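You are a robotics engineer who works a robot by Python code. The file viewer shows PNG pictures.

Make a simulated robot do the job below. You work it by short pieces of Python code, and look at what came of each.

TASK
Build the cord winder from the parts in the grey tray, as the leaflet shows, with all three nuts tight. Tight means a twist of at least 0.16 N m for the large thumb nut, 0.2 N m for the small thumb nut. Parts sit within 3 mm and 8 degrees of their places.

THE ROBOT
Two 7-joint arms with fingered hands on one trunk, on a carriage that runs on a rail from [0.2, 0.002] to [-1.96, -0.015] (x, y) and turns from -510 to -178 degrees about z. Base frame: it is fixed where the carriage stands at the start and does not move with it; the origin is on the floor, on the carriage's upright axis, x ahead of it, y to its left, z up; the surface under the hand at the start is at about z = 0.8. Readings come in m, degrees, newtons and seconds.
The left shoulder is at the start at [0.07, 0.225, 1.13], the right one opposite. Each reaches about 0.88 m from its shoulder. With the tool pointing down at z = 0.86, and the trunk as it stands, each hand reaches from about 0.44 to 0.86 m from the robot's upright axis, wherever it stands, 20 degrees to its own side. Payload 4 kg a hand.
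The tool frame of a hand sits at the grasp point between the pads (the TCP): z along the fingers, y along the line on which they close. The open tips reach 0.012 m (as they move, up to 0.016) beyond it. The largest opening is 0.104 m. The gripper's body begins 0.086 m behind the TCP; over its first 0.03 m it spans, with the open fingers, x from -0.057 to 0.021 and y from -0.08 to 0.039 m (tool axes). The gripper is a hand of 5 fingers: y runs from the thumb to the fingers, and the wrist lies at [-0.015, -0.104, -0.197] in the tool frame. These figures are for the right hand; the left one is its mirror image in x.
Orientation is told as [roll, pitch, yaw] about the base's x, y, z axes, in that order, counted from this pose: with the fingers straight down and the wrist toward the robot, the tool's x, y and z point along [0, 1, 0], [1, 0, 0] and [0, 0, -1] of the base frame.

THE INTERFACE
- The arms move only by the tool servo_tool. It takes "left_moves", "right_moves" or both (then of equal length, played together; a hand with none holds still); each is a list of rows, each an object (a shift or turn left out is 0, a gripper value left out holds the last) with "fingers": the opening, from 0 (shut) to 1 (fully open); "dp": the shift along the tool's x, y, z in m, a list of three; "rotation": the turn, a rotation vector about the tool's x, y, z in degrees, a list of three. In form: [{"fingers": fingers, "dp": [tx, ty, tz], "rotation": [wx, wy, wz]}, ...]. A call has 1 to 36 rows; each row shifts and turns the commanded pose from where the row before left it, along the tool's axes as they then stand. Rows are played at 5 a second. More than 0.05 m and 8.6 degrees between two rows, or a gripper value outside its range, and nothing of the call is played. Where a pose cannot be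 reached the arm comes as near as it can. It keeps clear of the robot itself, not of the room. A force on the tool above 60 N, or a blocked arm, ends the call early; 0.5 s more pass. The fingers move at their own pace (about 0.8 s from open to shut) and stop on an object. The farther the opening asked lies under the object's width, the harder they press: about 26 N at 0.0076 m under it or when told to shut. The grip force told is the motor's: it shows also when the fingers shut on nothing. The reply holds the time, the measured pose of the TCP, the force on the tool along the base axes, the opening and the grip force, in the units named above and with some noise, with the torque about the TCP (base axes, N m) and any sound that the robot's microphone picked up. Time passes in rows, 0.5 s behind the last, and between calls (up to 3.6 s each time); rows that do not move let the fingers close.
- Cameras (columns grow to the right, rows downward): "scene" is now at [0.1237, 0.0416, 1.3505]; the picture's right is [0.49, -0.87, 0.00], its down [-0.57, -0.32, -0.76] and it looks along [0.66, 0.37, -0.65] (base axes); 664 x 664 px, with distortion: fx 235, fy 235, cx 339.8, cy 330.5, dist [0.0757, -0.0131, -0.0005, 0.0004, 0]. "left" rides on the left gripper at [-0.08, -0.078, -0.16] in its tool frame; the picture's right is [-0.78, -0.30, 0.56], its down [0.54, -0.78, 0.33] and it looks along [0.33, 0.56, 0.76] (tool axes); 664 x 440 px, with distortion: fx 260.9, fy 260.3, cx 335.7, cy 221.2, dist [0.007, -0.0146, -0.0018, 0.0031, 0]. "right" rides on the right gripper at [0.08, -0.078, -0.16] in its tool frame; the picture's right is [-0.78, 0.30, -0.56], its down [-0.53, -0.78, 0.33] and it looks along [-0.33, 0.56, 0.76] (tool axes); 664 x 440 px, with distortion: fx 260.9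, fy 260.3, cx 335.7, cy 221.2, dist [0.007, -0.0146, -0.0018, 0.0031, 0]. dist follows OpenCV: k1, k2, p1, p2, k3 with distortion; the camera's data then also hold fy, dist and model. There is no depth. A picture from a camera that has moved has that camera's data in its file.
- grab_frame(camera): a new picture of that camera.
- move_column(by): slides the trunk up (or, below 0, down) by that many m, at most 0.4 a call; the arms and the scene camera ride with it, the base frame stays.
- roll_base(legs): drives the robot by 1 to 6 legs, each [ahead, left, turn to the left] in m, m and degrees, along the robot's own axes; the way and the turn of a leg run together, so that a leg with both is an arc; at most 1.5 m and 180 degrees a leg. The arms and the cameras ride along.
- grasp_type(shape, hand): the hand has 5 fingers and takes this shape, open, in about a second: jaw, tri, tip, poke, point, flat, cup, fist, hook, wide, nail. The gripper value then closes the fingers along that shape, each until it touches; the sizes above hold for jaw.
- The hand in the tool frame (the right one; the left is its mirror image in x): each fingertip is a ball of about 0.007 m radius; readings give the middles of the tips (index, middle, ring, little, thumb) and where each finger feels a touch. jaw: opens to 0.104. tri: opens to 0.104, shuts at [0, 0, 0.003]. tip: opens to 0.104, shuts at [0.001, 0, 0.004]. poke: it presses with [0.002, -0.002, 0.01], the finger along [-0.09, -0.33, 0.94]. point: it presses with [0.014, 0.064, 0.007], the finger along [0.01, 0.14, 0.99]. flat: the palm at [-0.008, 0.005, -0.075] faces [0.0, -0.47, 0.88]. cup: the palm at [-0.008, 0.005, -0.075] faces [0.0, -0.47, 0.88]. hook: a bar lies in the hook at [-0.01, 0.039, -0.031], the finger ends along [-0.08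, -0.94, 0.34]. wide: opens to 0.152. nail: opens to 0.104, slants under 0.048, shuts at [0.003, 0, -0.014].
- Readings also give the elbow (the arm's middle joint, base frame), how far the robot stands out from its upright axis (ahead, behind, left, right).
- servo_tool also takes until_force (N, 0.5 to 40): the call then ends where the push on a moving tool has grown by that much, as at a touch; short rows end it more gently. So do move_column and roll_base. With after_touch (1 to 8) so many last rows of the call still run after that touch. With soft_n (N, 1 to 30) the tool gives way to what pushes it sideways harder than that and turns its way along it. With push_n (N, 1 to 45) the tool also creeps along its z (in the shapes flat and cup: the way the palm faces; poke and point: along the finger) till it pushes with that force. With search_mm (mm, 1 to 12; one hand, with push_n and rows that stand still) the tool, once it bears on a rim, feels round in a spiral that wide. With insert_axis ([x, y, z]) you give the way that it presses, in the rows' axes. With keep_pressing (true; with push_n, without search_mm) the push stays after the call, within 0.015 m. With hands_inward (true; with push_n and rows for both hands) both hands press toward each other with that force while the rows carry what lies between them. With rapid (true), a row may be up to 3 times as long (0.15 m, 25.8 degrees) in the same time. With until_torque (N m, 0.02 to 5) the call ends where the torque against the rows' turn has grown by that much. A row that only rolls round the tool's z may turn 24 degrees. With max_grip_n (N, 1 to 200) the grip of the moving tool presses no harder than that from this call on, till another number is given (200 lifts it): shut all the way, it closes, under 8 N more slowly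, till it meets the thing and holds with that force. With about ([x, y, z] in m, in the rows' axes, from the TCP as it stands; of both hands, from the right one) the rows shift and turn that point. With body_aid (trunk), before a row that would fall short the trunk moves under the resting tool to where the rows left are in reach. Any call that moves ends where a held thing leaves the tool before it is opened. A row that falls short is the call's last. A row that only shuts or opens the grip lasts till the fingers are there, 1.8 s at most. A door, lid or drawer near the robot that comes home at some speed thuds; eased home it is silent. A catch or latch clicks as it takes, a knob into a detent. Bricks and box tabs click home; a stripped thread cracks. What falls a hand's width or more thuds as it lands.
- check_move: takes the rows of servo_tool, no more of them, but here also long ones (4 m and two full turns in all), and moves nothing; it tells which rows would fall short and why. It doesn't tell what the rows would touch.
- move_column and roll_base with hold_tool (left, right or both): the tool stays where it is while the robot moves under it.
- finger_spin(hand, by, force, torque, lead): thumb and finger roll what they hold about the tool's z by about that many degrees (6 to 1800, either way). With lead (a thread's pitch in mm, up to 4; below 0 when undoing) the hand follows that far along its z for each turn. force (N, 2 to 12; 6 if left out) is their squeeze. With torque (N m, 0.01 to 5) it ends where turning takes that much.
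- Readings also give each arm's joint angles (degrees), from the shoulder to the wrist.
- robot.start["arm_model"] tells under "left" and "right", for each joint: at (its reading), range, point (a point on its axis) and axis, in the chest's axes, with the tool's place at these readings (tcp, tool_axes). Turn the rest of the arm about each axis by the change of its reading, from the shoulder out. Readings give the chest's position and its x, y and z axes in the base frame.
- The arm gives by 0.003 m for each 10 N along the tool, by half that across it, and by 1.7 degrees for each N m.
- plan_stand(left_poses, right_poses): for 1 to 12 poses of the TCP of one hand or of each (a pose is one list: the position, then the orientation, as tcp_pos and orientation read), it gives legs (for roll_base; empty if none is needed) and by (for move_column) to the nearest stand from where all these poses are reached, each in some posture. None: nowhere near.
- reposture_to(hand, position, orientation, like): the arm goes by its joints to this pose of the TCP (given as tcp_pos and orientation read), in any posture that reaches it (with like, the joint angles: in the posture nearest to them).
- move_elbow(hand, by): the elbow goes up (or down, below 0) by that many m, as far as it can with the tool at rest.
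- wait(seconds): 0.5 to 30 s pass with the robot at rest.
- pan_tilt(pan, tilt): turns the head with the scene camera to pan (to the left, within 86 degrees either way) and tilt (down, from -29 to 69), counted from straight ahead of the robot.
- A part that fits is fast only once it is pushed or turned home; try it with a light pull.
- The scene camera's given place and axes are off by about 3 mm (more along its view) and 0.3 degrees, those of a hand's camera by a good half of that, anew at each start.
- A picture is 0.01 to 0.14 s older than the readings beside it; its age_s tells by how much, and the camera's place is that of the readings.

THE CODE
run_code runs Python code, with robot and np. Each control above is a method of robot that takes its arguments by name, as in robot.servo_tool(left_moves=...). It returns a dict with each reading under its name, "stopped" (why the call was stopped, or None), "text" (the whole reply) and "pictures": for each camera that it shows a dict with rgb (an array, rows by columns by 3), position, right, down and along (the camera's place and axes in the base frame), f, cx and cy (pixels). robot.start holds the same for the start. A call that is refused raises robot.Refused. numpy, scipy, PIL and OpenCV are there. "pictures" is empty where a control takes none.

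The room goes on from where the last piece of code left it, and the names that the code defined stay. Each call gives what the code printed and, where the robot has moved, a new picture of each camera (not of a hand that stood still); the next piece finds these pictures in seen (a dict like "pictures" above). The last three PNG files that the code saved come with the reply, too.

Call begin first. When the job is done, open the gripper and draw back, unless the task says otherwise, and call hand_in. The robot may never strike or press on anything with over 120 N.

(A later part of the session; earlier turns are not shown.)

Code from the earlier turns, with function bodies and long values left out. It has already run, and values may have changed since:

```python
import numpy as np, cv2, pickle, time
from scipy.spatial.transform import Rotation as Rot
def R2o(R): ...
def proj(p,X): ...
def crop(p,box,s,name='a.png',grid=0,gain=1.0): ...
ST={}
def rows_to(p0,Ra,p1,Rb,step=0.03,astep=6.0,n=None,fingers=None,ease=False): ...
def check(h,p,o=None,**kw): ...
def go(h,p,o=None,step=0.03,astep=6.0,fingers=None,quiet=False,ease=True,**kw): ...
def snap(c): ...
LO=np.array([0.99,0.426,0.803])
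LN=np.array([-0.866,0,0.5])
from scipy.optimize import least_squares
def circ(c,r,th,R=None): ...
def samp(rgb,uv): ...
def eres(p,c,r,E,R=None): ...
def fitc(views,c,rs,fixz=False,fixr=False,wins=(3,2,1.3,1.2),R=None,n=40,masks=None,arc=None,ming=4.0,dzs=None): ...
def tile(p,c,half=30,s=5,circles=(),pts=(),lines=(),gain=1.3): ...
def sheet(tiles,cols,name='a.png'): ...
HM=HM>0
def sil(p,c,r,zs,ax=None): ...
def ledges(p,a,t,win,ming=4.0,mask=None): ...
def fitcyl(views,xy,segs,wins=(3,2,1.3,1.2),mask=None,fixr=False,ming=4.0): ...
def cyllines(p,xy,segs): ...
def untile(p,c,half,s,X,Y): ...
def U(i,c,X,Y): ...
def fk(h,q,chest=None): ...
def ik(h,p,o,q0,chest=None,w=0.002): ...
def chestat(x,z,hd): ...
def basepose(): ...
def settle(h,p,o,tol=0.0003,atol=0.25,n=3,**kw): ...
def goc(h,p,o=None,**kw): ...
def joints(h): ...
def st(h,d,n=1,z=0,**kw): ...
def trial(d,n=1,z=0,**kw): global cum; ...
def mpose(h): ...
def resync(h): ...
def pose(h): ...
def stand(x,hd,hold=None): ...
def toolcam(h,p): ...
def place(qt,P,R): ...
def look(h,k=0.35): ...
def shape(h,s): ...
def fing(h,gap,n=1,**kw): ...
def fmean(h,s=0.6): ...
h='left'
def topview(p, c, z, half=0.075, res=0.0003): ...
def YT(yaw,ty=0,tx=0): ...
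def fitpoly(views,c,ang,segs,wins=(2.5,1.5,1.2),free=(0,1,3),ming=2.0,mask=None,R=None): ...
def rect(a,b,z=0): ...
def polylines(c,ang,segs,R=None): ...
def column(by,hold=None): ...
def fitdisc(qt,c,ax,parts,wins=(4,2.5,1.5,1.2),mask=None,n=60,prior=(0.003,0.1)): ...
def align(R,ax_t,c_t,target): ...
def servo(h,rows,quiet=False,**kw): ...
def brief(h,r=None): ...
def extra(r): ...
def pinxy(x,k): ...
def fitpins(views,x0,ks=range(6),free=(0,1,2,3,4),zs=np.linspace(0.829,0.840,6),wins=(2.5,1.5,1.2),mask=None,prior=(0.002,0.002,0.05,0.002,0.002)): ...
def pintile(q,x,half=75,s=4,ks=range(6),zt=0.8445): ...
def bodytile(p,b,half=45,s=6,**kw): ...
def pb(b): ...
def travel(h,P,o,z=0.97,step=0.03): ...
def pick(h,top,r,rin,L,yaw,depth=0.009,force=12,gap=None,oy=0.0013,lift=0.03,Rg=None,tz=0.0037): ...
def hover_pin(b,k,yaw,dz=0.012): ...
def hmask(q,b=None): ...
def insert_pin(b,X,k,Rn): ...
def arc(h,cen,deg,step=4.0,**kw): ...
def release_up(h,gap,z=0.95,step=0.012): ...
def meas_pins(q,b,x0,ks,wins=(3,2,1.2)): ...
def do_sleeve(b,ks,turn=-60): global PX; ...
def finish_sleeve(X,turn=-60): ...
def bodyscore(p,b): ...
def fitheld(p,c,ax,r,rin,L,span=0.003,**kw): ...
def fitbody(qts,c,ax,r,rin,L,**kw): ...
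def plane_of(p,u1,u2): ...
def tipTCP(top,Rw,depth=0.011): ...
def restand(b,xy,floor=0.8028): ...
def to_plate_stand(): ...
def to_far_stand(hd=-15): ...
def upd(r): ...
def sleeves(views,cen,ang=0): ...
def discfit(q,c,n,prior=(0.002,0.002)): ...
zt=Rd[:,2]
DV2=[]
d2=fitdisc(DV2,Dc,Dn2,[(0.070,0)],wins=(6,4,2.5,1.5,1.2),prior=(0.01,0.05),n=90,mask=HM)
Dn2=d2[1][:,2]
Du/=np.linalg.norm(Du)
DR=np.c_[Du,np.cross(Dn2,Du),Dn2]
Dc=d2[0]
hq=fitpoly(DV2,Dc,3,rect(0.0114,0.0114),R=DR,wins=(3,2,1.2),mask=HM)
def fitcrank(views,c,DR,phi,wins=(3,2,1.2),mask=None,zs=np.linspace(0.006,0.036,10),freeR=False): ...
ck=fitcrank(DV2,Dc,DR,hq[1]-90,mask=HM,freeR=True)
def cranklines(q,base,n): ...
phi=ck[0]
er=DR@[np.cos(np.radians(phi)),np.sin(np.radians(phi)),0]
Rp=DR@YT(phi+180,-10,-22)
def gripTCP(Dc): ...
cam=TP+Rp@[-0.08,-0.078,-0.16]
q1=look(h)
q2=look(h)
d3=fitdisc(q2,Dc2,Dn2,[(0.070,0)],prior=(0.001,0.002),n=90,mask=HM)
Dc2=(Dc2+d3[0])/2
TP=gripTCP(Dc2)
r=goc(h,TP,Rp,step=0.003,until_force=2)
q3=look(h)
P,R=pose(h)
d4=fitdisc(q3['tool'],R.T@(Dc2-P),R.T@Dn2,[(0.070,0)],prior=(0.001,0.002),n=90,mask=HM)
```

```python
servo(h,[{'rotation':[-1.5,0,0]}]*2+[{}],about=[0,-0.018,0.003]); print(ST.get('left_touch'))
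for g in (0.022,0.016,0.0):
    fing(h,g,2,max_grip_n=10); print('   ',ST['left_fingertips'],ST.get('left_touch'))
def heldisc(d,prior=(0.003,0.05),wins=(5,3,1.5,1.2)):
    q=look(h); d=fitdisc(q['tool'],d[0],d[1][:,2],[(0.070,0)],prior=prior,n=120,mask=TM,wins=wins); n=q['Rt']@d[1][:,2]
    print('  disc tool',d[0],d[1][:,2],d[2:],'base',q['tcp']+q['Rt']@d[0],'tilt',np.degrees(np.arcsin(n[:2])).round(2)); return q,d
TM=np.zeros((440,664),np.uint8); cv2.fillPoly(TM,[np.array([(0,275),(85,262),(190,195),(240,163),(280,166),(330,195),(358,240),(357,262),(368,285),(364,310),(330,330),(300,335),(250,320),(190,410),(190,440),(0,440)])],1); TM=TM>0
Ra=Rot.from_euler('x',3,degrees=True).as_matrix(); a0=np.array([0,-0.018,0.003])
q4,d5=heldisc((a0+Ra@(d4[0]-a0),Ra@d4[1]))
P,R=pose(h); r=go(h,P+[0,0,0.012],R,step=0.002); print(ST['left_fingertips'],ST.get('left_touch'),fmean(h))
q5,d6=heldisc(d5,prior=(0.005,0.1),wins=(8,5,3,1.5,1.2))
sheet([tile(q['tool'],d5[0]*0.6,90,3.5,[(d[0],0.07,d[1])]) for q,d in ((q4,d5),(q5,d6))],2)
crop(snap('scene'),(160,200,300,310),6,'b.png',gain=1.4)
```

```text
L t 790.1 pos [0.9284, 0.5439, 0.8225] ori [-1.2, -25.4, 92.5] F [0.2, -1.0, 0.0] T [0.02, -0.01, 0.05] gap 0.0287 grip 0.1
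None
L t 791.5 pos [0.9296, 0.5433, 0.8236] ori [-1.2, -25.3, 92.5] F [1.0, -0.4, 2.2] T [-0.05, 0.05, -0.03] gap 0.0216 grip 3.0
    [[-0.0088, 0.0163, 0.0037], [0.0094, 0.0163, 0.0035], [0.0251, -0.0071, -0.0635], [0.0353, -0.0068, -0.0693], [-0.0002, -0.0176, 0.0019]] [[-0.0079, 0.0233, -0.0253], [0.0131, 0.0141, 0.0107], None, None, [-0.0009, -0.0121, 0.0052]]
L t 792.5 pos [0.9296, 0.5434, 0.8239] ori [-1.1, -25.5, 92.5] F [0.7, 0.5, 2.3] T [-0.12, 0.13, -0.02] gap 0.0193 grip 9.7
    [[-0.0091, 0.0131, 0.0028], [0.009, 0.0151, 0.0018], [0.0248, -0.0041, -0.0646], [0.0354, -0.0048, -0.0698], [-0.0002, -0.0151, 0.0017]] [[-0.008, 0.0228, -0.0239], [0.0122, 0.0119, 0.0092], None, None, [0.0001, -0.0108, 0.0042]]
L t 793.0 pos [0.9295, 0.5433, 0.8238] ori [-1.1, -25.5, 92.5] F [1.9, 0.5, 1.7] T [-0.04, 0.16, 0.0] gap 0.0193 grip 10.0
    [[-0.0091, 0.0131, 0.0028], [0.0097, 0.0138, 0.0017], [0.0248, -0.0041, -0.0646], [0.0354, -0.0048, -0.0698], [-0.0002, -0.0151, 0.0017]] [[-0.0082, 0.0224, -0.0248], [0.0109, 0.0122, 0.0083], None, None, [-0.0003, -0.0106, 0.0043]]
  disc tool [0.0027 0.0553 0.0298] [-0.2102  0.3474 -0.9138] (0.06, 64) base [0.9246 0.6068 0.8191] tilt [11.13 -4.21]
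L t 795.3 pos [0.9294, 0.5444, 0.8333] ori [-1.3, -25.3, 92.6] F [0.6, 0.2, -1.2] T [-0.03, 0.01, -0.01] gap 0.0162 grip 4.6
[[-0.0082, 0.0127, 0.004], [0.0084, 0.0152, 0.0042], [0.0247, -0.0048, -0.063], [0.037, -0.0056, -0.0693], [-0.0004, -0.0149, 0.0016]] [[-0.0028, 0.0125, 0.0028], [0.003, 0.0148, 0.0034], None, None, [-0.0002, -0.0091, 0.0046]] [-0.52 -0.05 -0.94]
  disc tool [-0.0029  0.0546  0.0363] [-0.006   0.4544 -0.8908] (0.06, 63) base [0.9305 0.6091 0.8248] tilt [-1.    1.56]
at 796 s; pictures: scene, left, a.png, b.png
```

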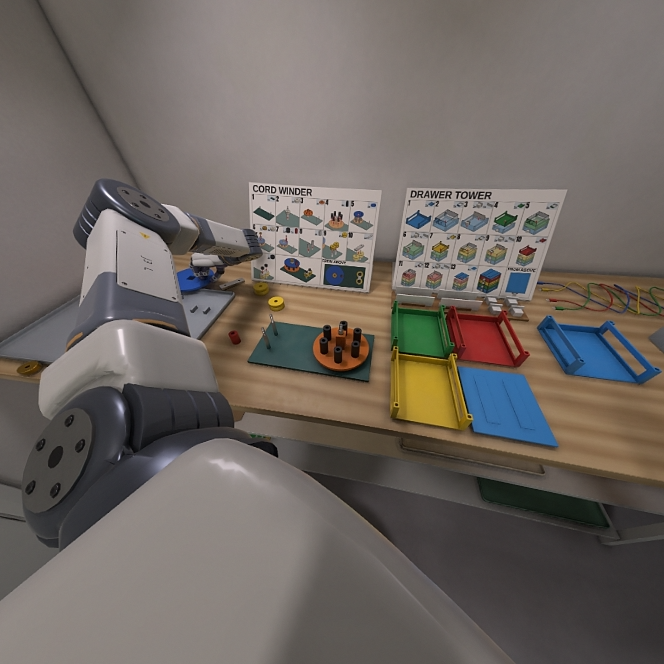

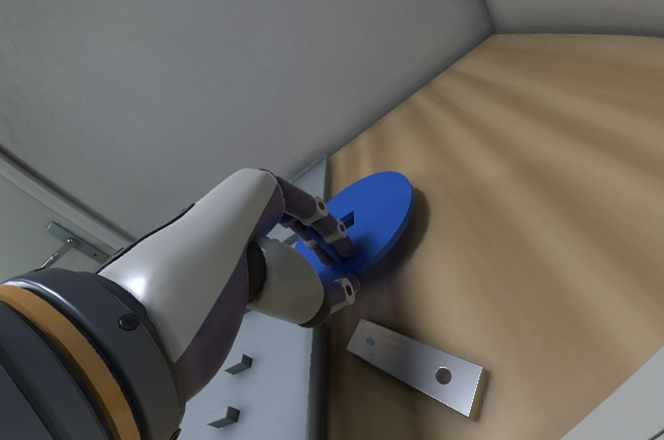

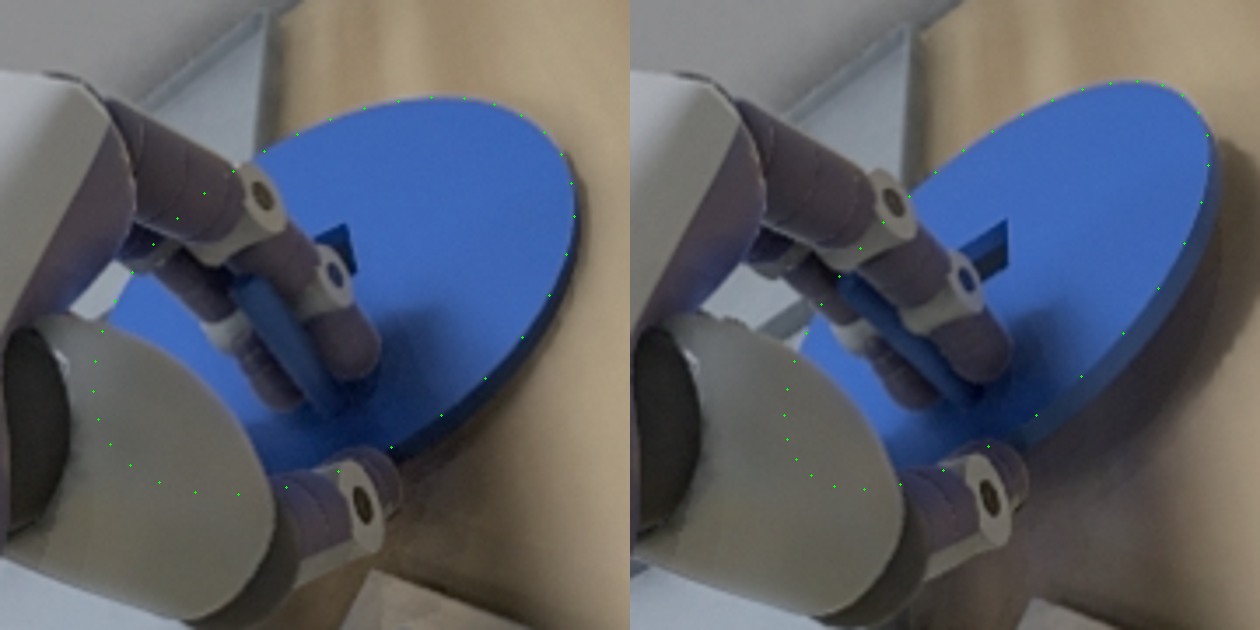

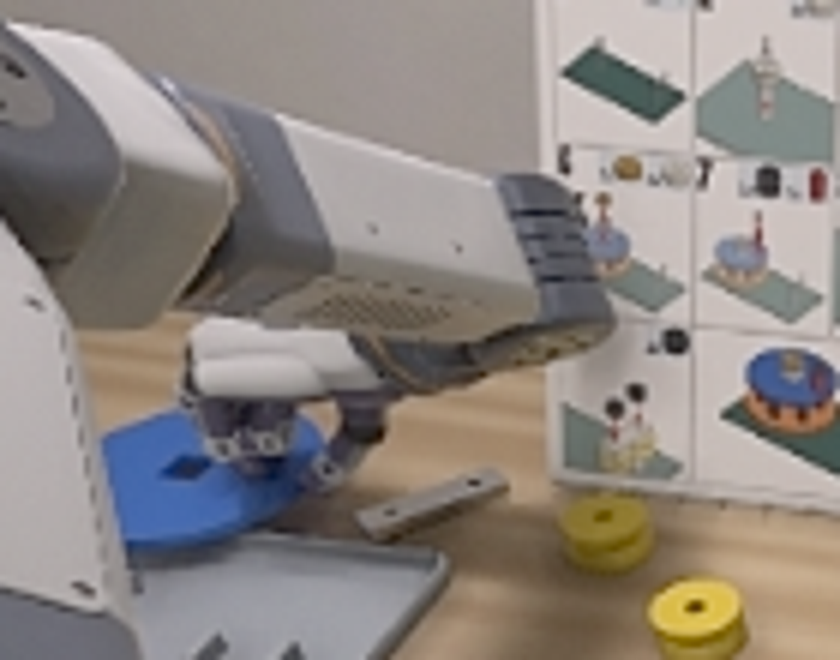

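```python
fmean(h,3.0); brief(h); print(ST.get('left_touch')); q,d6=heldisc(d6)
P,R=pose(h); go(h,P+[0,0,0.008],R,step=0.003,quiet=True); go(h,P+[-0.02,0,0.008],R,step=0.008,quiet=True); go(h,P+[-0.02,0.015,0.008],R,step=0.008,quiet=True);  go(h,P+[-0.02,0,0.008],R,step=0.008)
print(fmean(h,3.0)); brief(h); print(ST['left_fingertips'],ST.get('left_touch')); q,d6=heldisc(d6)
```

```text
L t 798.9 pos [0.9295, 0.5444, 0.8332] ori [-1.3, -25.3, 92.6] F [-0.2, -0.1, -0.3] T [-0.05, -0.02, -0.04] gap 0.0162 grip 4.6
[[-0.0031, 0.0118, 0.0034], [0.0039, 0.0139, 0.0028], None, None, [0.0, -0.0087, 0.0051]]
  disc tool [-0.0029  0.0547  0.0366] [-0.0053  0.4537 -0.8911] (0.05, 63) base [0.9304 0.6094 0.8246] tilt [-1.04  1.51]
L t 804.9 pos [0.9095, 0.5454, 0.8413] ori [-1.3, -25.3, 92.6] F [-0.5, -0.9, -0.3] T [-0.05, 0.01, 0.05] gap 0.0162 grip 4.5
[-0.06  0.   -1.  ]
L t 807.9 pos [0.9097, 0.5454, 0.8414] ori [-1.3, -25.3, 92.6] F [0.2, 0.6, -0.9] T [-0.1, 0.01, -0.01] gap 0.0162 grip 4.9
[[-0.0082, 0.0127, 0.004], [0.0084, 0.0152, 0.0042], [0.0248, -0.0055, -0.0616], [0.0368, -0.0071, -0.0673], [-0.0004, -0.0149, 0.0016]] [[-0.0026, 0.0121, 0.0026], [0.0043, 0.0133, 0.0034], None, None, [-0.0005, -0.0083, 0.0056]]
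  disc tool [-0.0032  0.0549  0.0374] [ 0.      0.4597 -0.8881] (0.06, 66) base [0.9109 0.6104 0.8321] tilt [-1.31  1.78]
at 808 s; pictures: scene, left
```

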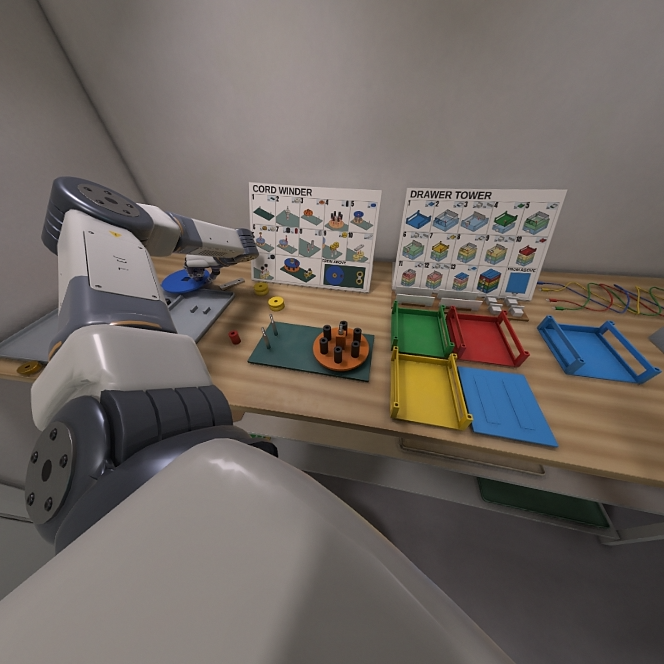

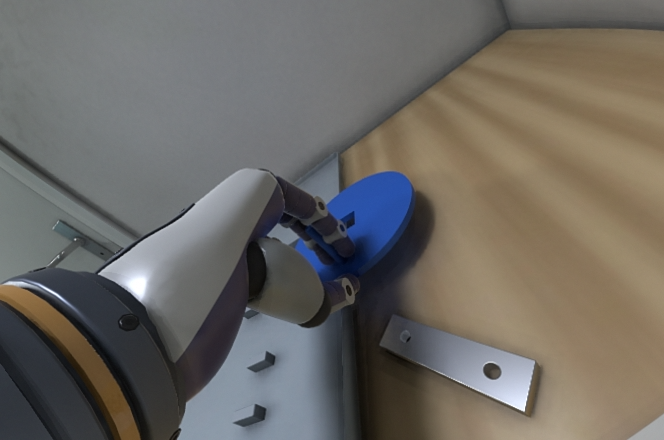

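```python
fing(h,0.0,3,max_grip_n=9); print(ST['left_fingertips'],ST.get('left_touch')); q,d6=heldisc(d6)
P,R=pose(h); go(h,P+[0.01,0.0,0.004],R,step=0.008,quiet=True); go(h,P+[0,0.015,0.0],R,step=0.008,quiet=True);  go(h,P,R,step=0.008)
print(ST['left_fingertips'],ST.get('left_touch')); q,d6=heldisc(d6)
```

```text
L t 808.6 pos [0.9097, 0.5454, 0.8414] ori [-1.3, -25.3, 92.6] F [-0.1, -0.3, -1.8] T [-0.04, 0.0, -0.02] gap 0.0162 grip 5.2
[[-0.0082, 0.0127, 0.004], [0.0084, 0.0152, 0.0042], [0.0248, -0.0055, -0.0616], [0.0368, -0.0071, -0.0673], [-0.0004, -0.0149, 0.0016]] [[-0.0031, 0.0127, 0.0032], [0.0037, 0.0141, 0.0031], None, None, [-0.0006, -0.0086, 0.0052]]
  disc tool [-0.0032  0.0549  0.0374] [-0.0005  0.4596 -0.8881] (0.06, 66) base [0.9109 0.6105 0.832 ] tilt [-1.28  1.77]
L t 812.7 pos [0.9086, 0.5432, 0.8416] ori [-1.3, -25.3, 92.6] F [0.3, -0.3, -2.1] T [-0.08, -0.02, 0.0] gap 0.0162 grip 5.0
[[-0.0082, 0.0127, 0.004], [0.0084, 0.0152, 0.0042], [0.0248, -0.0055, -0.0616], [0.0368, -0.0071, -0.0673], [-0.0004, -0.0149, 0.0016]] [[-0.0035, 0.0115, 0.0034], [0.0041, 0.0143, 0.003], None, None, [-0.0001, -0.0088, 0.0046]]
  disc tool [-0.0035  0.055   0.0378] [ 0.0034  0.4638 -0.8859] (0.06, 66) base [0.9106 0.61   0.8308] tilt [-1.54  2.1 ]
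at 813 s; pictures: scene
```

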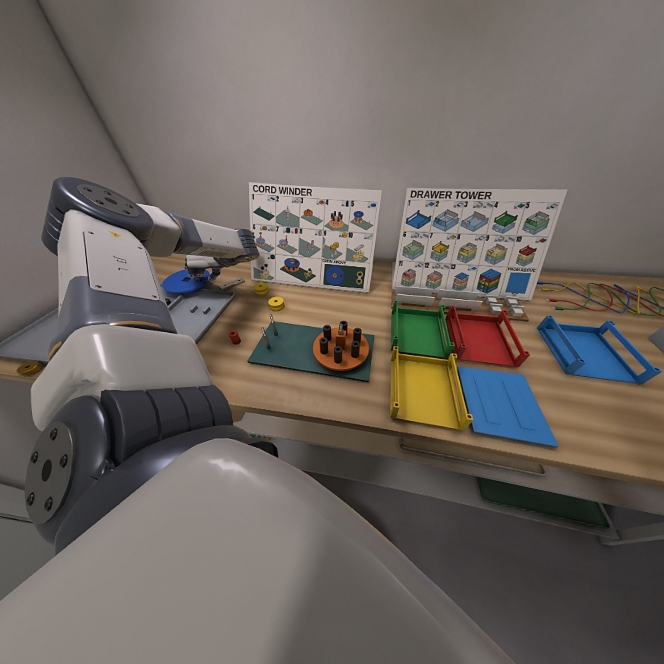

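```python
def discframe(q,d,ang0=None):
    """disc pose in the tool frame: centre, rotation (x toward the crank, z up)"""
    c=d[0]; n=d[1][:,2]; pin=np.array([0.0004,0.0095,0.003]); ex=pin-c; ex-=n*np.dot(ex,n); ex/=np.linalg.norm(ex); B=np.c_[ex,np.cross(n,ex),n]
    segs=rect(0.0114,0.0114)+[((0.0114*s1,0.0114*s2,-0.005),(0.0114*s3,0.0114*s4,-0.005)) for s1,s2,s3,s4 in ((-1,1,-1,-1),)]
    hq=fitpoly([q['tool']],c,0,segs[:4],free=(3,),R=B,mask=TM,wins=(2,1.2))
    return c,B,hq
c_,B_,hq=discframe(q,d6); print(hq)
sheet([tile(q['tool'],c_,50,9,[(c_+B_[:,0]*0.052+B_[:,2]*0.041,0.003,B_)],lines=polylines(c_,0,rect(0.0114,0.0114),B_)+cranklines(q['tool'],c_+B_[:,0]*0.052,B_[:,2]),gain=1.7)],1)
def discpose(c_t,B_t,cen,crank):
    Rt=Rot.from_euler('z',crank,degrees=True).as_matrix()@B_t.T
    return np.array(cen)-Rt@c_t,Rt
WP=[([0.88,0.61,0.87],-88),([0.82,0.58,0.93],-110),([0.76,0.42,0.94],-170),([0.73,0.22,0.94],-230),([0.7082,0.0565,0.94],-268.7)]
def pathrows(WP,step=0.018,astep=4.5):
    P,R=pose(h); rows=[]
    for cen,cr in WP:
        Pn,Rn=discpose(c_,B_,cen,cr); rows+=rows_to(P,R,Pn,Rn,step,astep); P,R=Pn,Rn
    return rows,P,R
rows,Pe,Re=pathrows(WP,0.05,8.5); print(len(rows),Pe,R2o(Re))
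rows+=rows_to(Pe,Re,Pe-[0,0,0.07],Re,0.04)
print(robot.check_move(left_moves=rows)['text'])
```

```text
(array([-0.0035,  0.055 ,  0.0378]), -0.030457838228127698, 0.13, 14)
25 [0.7056 0.1228 0.948 ] [  0.2203 -27.632  -84.9283]
every row is in reach
left fingertips at the last pose, as now bent (base frame): [[0.699, 0.108, 0.881], [0.716, 0.108, 0.882], [0.727, 0.158, 0.931], [0.739, 0.163, 0.935], [0.704, 0.133, 0.87]]
at 813 s; pictures: scene, a.png
```

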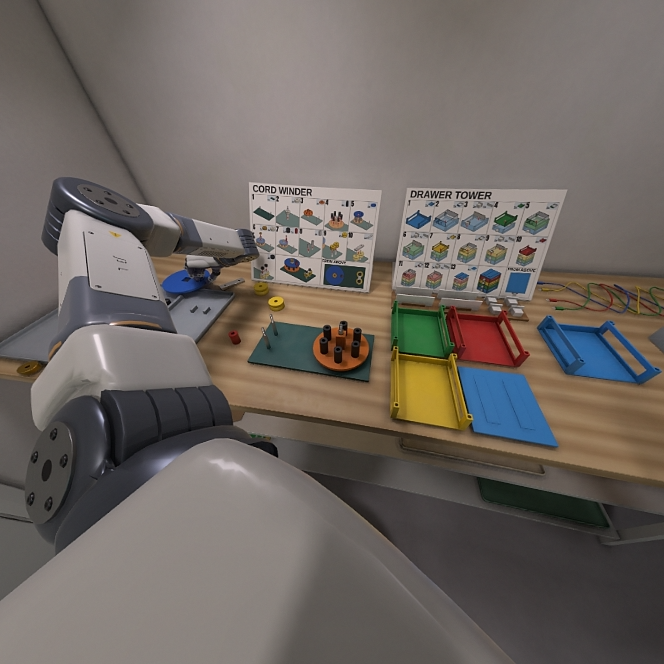

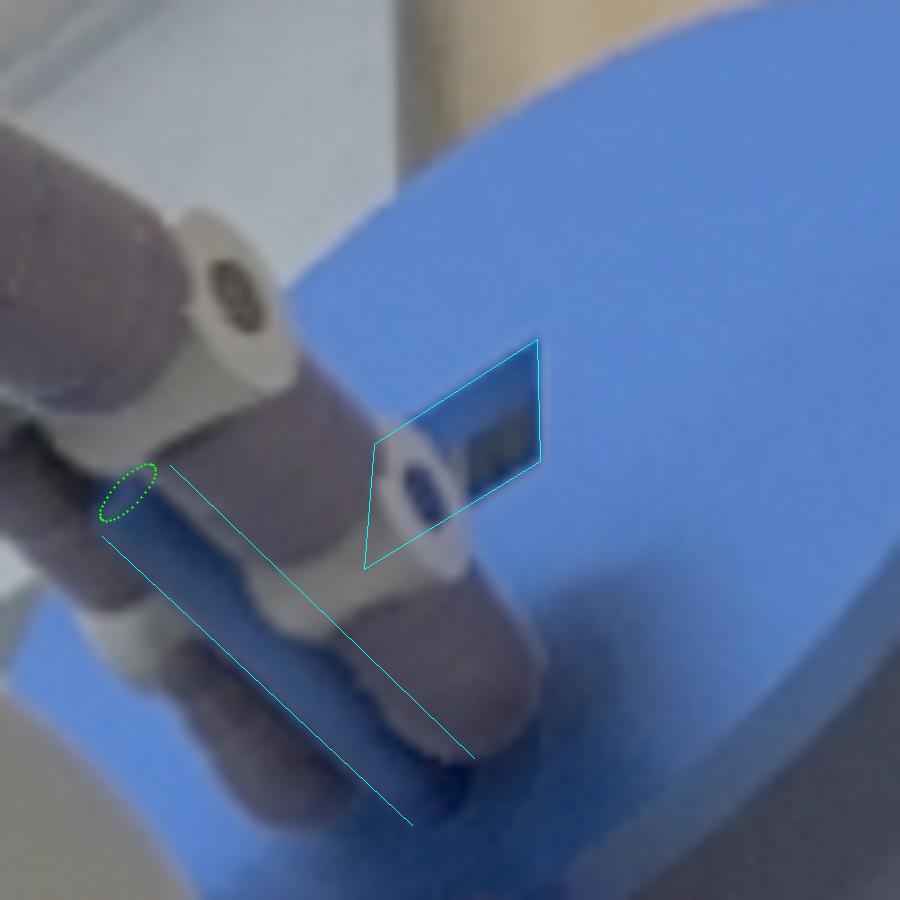

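```python
def runrows(rows,**kw):
    rows=[{k:[0.4*x for x in v] for k,v in rows[0].items()},{k:[0.6*x for x in v] for k,v in rows[0].items()}]+rows[1:-1]+[{k:[0.6*x for x in v] for k,v in rows[-1].items()},{k:[0.4*x for x in v] for k,v in rows[-1].items()}]
    assert len(rows)<=36,len(rows)
    return servo(h,rows,**kw)
for seg in (WP[:2],WP[2:3],WP[3:]):
    rows,Pe,Re=pathrows(seg,0.016,4.0); r=runrows(rows); joints(h); print(ST.get('left_touch'))
    q,d6=heldisc(d6)
    assert not r['stopped'] and d6[0][2]<0.043
    c_,B_,hq=discframe(q,d6)
print(hq)
sheet([tile(q['tool'],c_,90,5,[(c_,0.07,B_),(c_+B_[:,0]*0.052+B_[:,2]*0.041,0.003,B_)],lines=polylines(c_,0,rect(0.0114,0.0114),B_)+cranklines(q['tool'],c_+B_[:,0]*0.052,B_[:,2]),gain=1.7)],1)
```

```text
L t 815.4 pos [0.7984, 0.5179, 0.9375] ori [0.0, -27.5, 73.9] F [-0.1, -0.7, -0.7] T [-0.03, 0.01, -0.01] gap 0.0159 grip 5.3
   j [15.8, 125.6, -49.0, 111.2, 51.6, -79.8, 125.0] elbow [0.4845, 0.4266, 1.2447] out [0.489, 2.113, 0.782, 1.315]
[[-0.004, 0.0116, 0.0028], [0.0043, 0.0129, 0.002], None, None, [-0.0001, -0.0093, 0.0054]]
  disc tool [-0.0035  0.0546  0.038 ] [ 0.0092  0.4704 -0.8824] (0.05, 67) base [0.8196 0.5799 0.9288] tilt [-0.27  0.62]
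L t 819.0 pos [0.7134, 0.4261, 0.945] ori [0.3, -27.7, 23.8] F [-0.8, -0.2, -0.8] T [-0.01, 0.09, 0.02] gap 0.0159 grip 5.0
  > left hand out of reach, approached as far as the arm can: row 15 (row 15: joint 2 at its end (1 is at the shoulder); short by 0.007 m and 3.0 degrees)
   j [85.7, 146.7, -86.8, 140.1, 34.0, -51.3, 71.0] elbow [0.2374, 0.4731, 1.0829] out [0.489, 2.113, 0.665, 1.315]
[[-0.0034, 0.012, 0.0027], [0.0041, 0.0132, 0.0036], None, None, [0.0006, -0.0096, 0.0045]]
  disc tool [-0.0032  0.0548  0.0388] [ 0.0129  0.4776 -0.8785] (0.06, 66) base [0.7749 0.4503 0.9365] tilt [0.6  0.83]
L t 819.9 pos [0.7112, 0.4209, 0.9468] ori [0.7, -27.8, 21.6] F [0.6, 0.6, -0.8] T [0.01, 0.02, -0.04] gap 0.0159 grip 4.7
  > left hand out of reach, approached as far as the arm can: row 2 (row 2: joint 2 at its end (1 is at the shoulder); short by 0.004 m and 2.0 degrees)
   j [107.6, 146.9, -90.8, 140.4, 39.9, -61.2, 50.4] elbow [0.2488, 0.4693, 0.9813] out [0.489, 2.113, 0.659, 1.315]
[[-0.0029, 0.0125, 0.0035], [0.0046, 0.0138, 0.0024], None, None, [-0.0006, -0.0089, 0.0052]]
  disc tool [-0.0039  0.0546  0.0387] [ 0.0199  0.4786 -0.8778] (0.06, 67) base [0.7742 0.4422 0.9378] tilt [0.56 0.79]
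(array([-0.0039,  0.0546,  0.0387]), 1.1338872837195393, 0.15, 16)
at 820 s; pictures: scene, left, a.png
```

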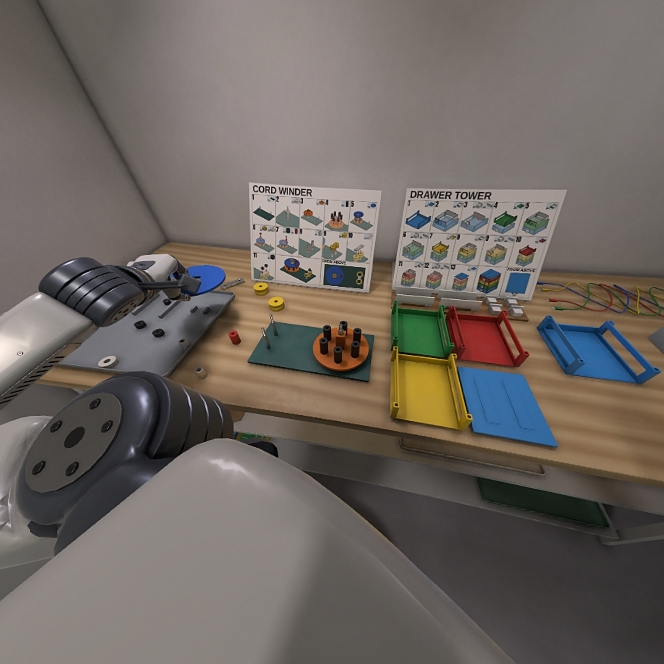

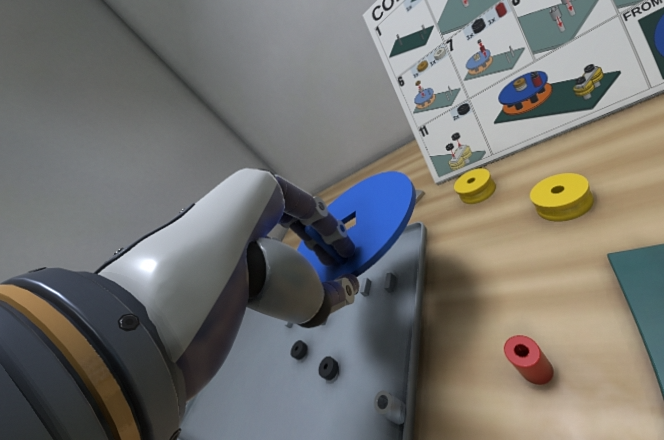

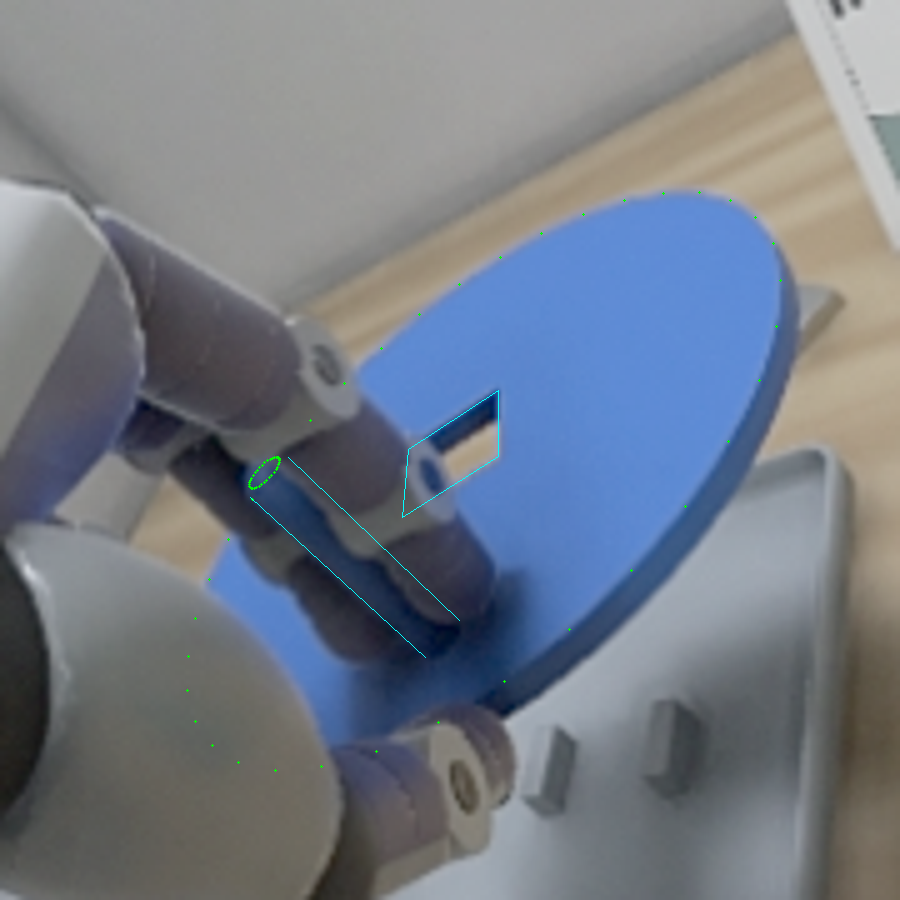

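```python
stand(0.07,-25,hold='left'); joints(h); brief(h)
q,d6=heldisc(d6); c_,B_,hq=discframe(q,d6)
WP2=[([0.77,0.32,0.94],-190),([0.73,0.18,0.94],-240),([0.7082,0.0565,0.94],-268.7)]
rows,Pe,Re=pathrows(WP2,0.022,4.5); print(len(rows))
rows+=rows_to(Pe,Re,Pe-[0,0,0.07],Re,0.04)
print(robot.check_move(left_moves=rows[:36])['text'])
```

```text
stand [  0.071 -24.966] chest z 1.0594 None
   j [109.9, 115.0, -100.4, 120.9, 32.2, -63.4, 61.6] elbow [0.2576, 0.5121, 1.0125] out [0.489, 2.087, 0.69, 1.08]
L t 824.3 pos [0.7113, 0.4213, 0.9467] ori [0.5, -27.9, 21.7] F [0.7, 1.1, -1.6] T [-0.01, 0.09, 0.0] gap 0.0159 grip 5.3
  disc tool [-0.0037  0.0545  0.0395] [ 0.0197  0.4879 -0.8727] (0.05, 67) base [0.7745 0.443  0.937 ] tilt [1.01 1.12]
26
every row is in reach
left fingertips at the last pose, as now bent (base frame): [[0.7, 0.11, 0.88], [0.717, 0.109, 0.881], [0.727, 0.161, 0.929], [0.739, 0.165, 0.933], [0.706, 0.135, 0.868]]
at 824 s; pictures: scene, right
```

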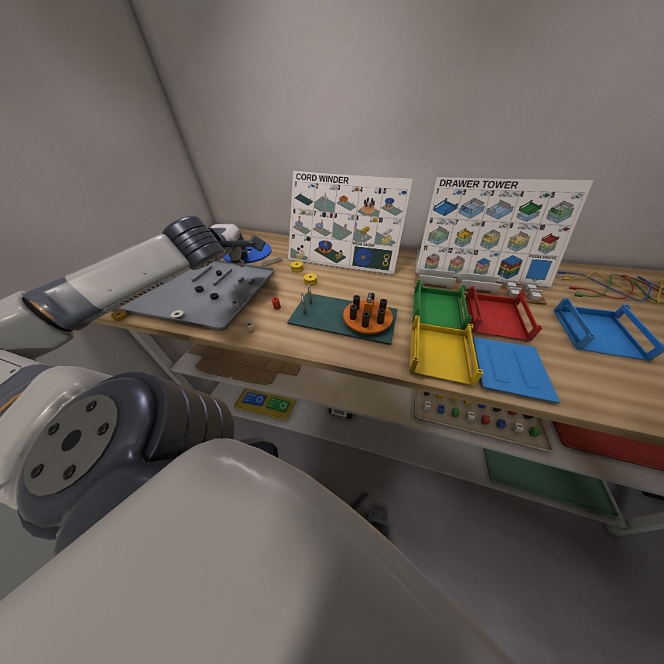

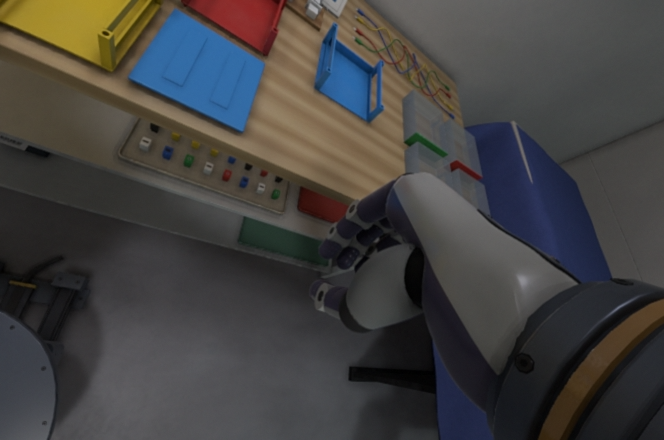

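```python
rows,Pe,Re=pathrows(WP2,0.020,4.2); r=runrows(rows); joints(h); print(ST.get('left_touch'))
q,d6=heldisc(d6); c_,B_,hq=discframe(q,d6); print(hq)
fr=fitc([q],[0.7083,0.0565,0.8257],[0.0704],fixz=True,fixr=True,n=90,masks=[TM],wins=(3,2,1.2)); print('flange rim',fr)
sheet([tile(q,[0.708,0.0565,0.90],110,4,[(q['tcp']+q['Rt']@c_,0.07,q['Rt']@B_),(np.array([0.7083,0.0565,0.8257]),0.0704)]+[(pinxy([0.7082,0.0564,np.radians(1.2),0.0441],k)+[0,0,0.866],0.0099) for k in range(6)],lines=polylines(q['tcp']+q['Rt']@c_,0,rect(0.0114,0.0114),q['Rt']@B_),gain=1.5)],1)
```

```text
L t 830.3 pos [0.707, 0.1231, 0.9465] ori [1.3, -29.2, -85.3] F [-0.4, -0.2, -1.5] T [0.06, 0.0, 0.02] gap 0.0158 grip 5.3
   j [110.3, 84.3, -110.9, 90.8, 153.4, -56.4, -75.1] elbow [0.4173, 0.4587, 1.072] out [0.569, 2.087, 0.623, 1.08]
[[-0.0042, 0.0128, 0.0023], [0.0038, 0.0134, 0.0029], None, None, [0.0009, -0.0077, 0.0052]]
  disc tool [-0.0044  0.0535  0.0382] [ 0.0166  0.4963 -0.868 ] (0.07, 65) base [0.7083 0.0574 0.9393] tilt [-0.15 -0.7 ]
(array([-0.0044,  0.0535,  0.0382]), -2.8460434418507434, 0.32, 15)
flange rim (array([0.7084, 0.0549, 0.8257]), array([0.0704]), 0.1, 69)
at 830 s; pictures: scene, left, a.png
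```

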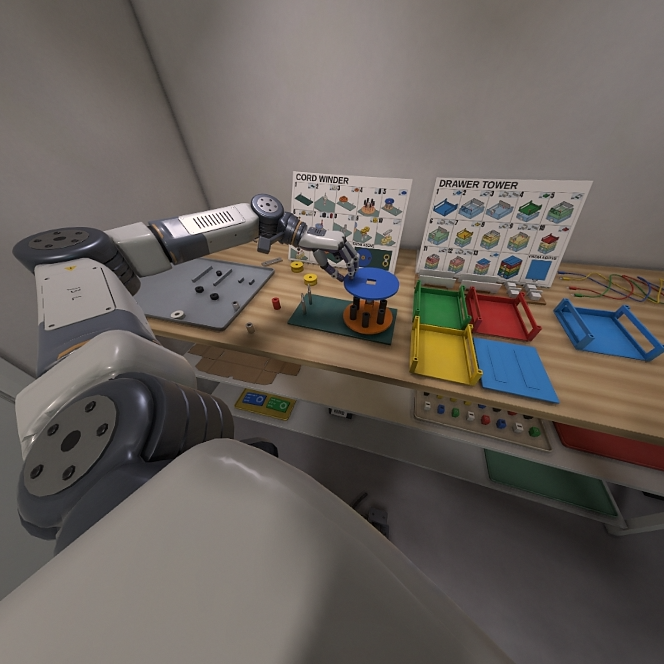

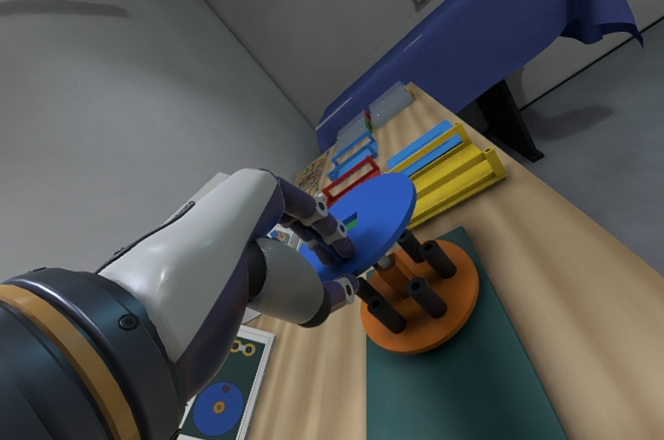

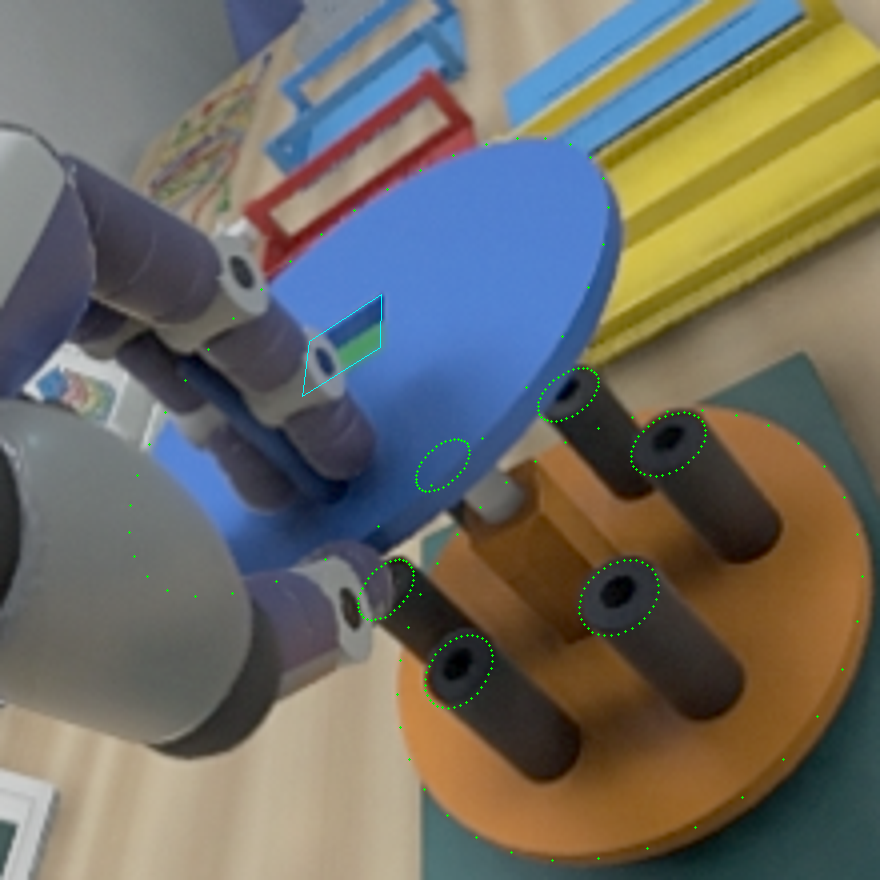

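```python
HC=np.array([0.7083,0.0558]); 
def lower_to(z,step=0.006,**kw):
    Pn,Rn=discpose(c_,B_,np.r_[HC,z],91.3); return go(h,Pn,Rn,step=step,**kw)
lower_to(0.92); q,d6=heldisc(d6); c_,B_,hq=discframe(q,d6)
fr=fitdisc(q,[0.7083,0.0558,0.8257],[0,0,1],[(0.0704,0)],n=90,mask=TM,prior=(0.002,0.001)); print('flange rim',fr[0],fr[2:])
r=lower_to(0.886,0.004,until_force=2); q,d6=heldisc(d6); c_,B_,hq=discframe(q,d6)
fr=fitdisc(q,[0.7083,0.0558,0.8257],[0,0,1],[(0.0704,0)],n=90,mask=TM,prior=(0.002,0.001)); print('flange rim',fr[0],fr[2:])
cb=q['tcp']+q['Rt']@c_
sheet([tile(q,[0.708,0.0565,0.885],45,10,[(np.r_[cb[:2],0.9046],0.004)],lines=polylines(cb,0,rect(0.0114,0.0114),q['Rt']@B_)+cyllines(q,cb,[(0.006,0.872,0.888),(0.004,0.888,0.9046)]),gain=1.5)],1)
```

```text
L t 832.1 pos [0.7049, 0.1214, 0.9262] ori [0.8, -29.5, -84.3] F [0.7, 0.5, -0.3] T [0.07, 0.01, 0.02] gap 0.0158 grip 5.0
  disc tool [-0.0044  0.0535  0.039 ] [ 0.0241  0.4987 -0.8665] (0.06, 67) base [0.7086 0.0552 0.9194] tilt [ 0.6  -0.28]
flange rim [0.7083 0.0556 0.8272] (0.1, 65)
L t 834.8 pos [0.7063, 0.1222, 0.8934] ori [1.6, -29.7, -84.5] F [-0.2, 0.1, -0.5] T [0.04, -0.01, -0.01] gap 0.0158 grip 4.7
  disc tool [-0.0044  0.0542  0.0404] [ 0.0273  0.4972 -0.8672] (0.07, 67) base [0.709  0.055  0.8849] tilt [ 0.13 -0.05]
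flange rim [0.7081 0.0546 0.8261] (0.06, 51)
at 835 s; pictures: scene, left, a.png
```

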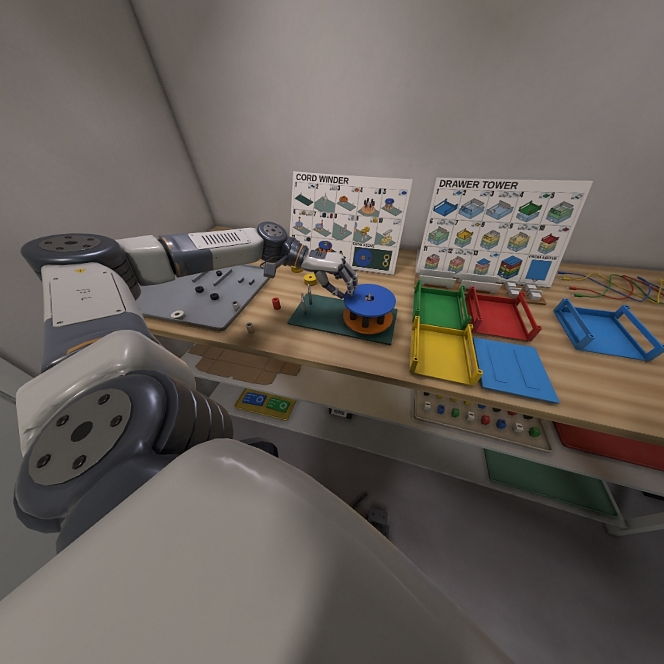

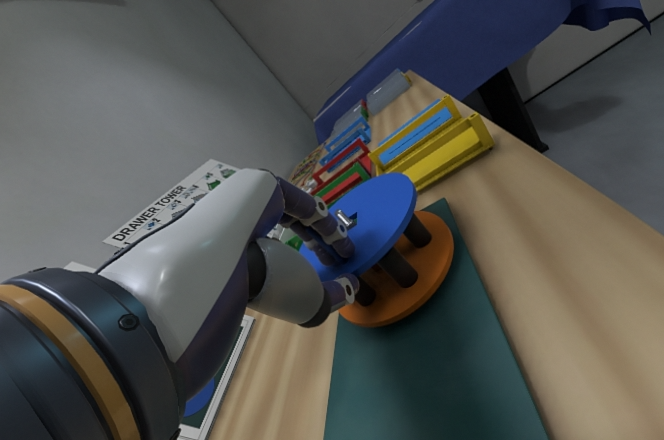

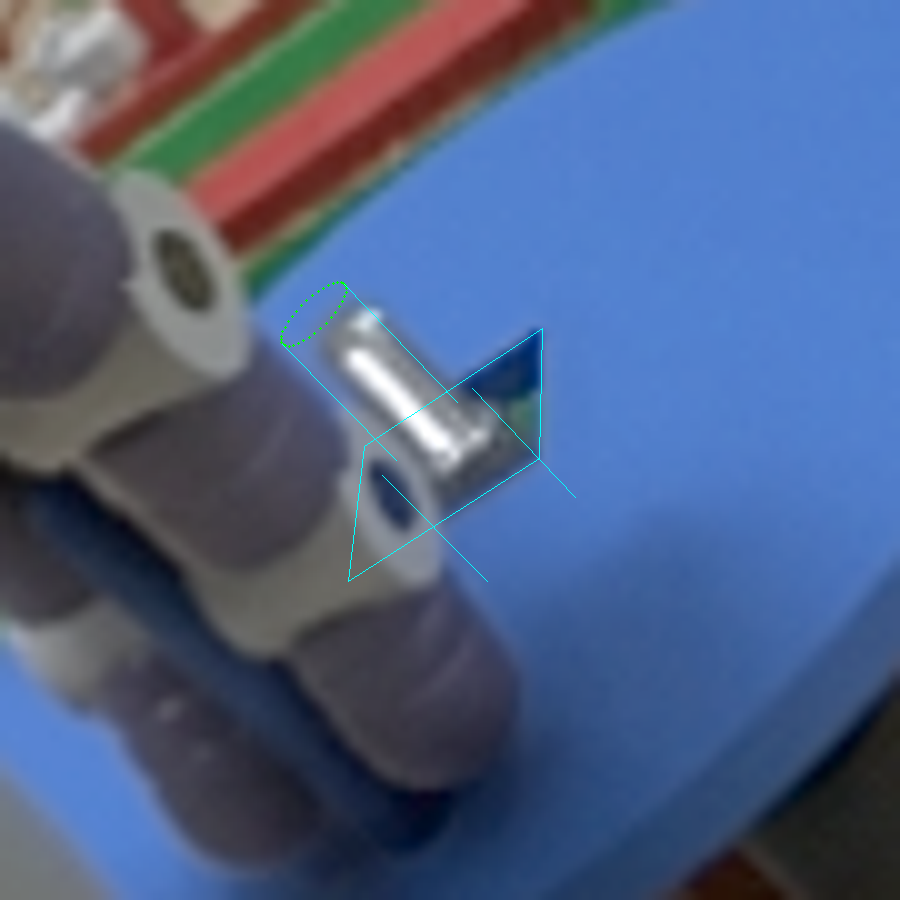

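```python
P,R=pose(h); P1=P+[-0.0011,-0.0004,-0.004]
go(h,P1,R,step=0.002,quiet=True)
r=go(h,P1+[0,0,-0.013],R,step=0.001,ease=False,until_force=1.5); print(fmean(h),ST.get('left_touch'))
q,d6=heldisc(d6); c_,B_,hq=discframe(q,d6); cb=q['tcp']+q['Rt']@c_
fr=fitdisc(q,[0.7083,0.0552,0.8257],[0,0,1],[(0.0704,0)],n=90,mask=TM,prior=(0.002,0.001)); print('flange rim',fr[0],fr[2:])
sheet([tile(q,[0.708,0.0565,0.875],45,10,[(np.r_[cb[:2],0.9046],0.004)],lines=polylines(cb,0,rect(0.0114,0.0114),q['Rt']@B_),gain=1.5)],1)
crop(snap('scene'),(320,265,420,345),9,'b.png',gain=1.4)
```

```text
L t 839.6 pos [0.7065, 0.1228, 0.8789] ori [1.7, -30.2, -84.6] F [0.3, -0.1, 0.2] T [0.02, 0.0, -0.04] gap 0.0159 grip 5.0
  > stopped in row 14 (left hand): FORCE
[-0.01 -0.02  0.4 ] [[-0.0041, 0.0133, 0.0036], [0.0047, 0.0134, 0.0031], None, None, [-0.0002, -0.007, 0.006]]
  disc tool [-0.0038  0.0617  0.0391] [ 0.0746  0.3545 -0.9321] (0.09, 37) base [0.7092 0.0488 0.8758] tilt [1.9  9.54]
flange rim [0.7077 0.0534 0.8252] (0.06, 40)
at 840 s; pictures: scene, left, a.png, b.png
```

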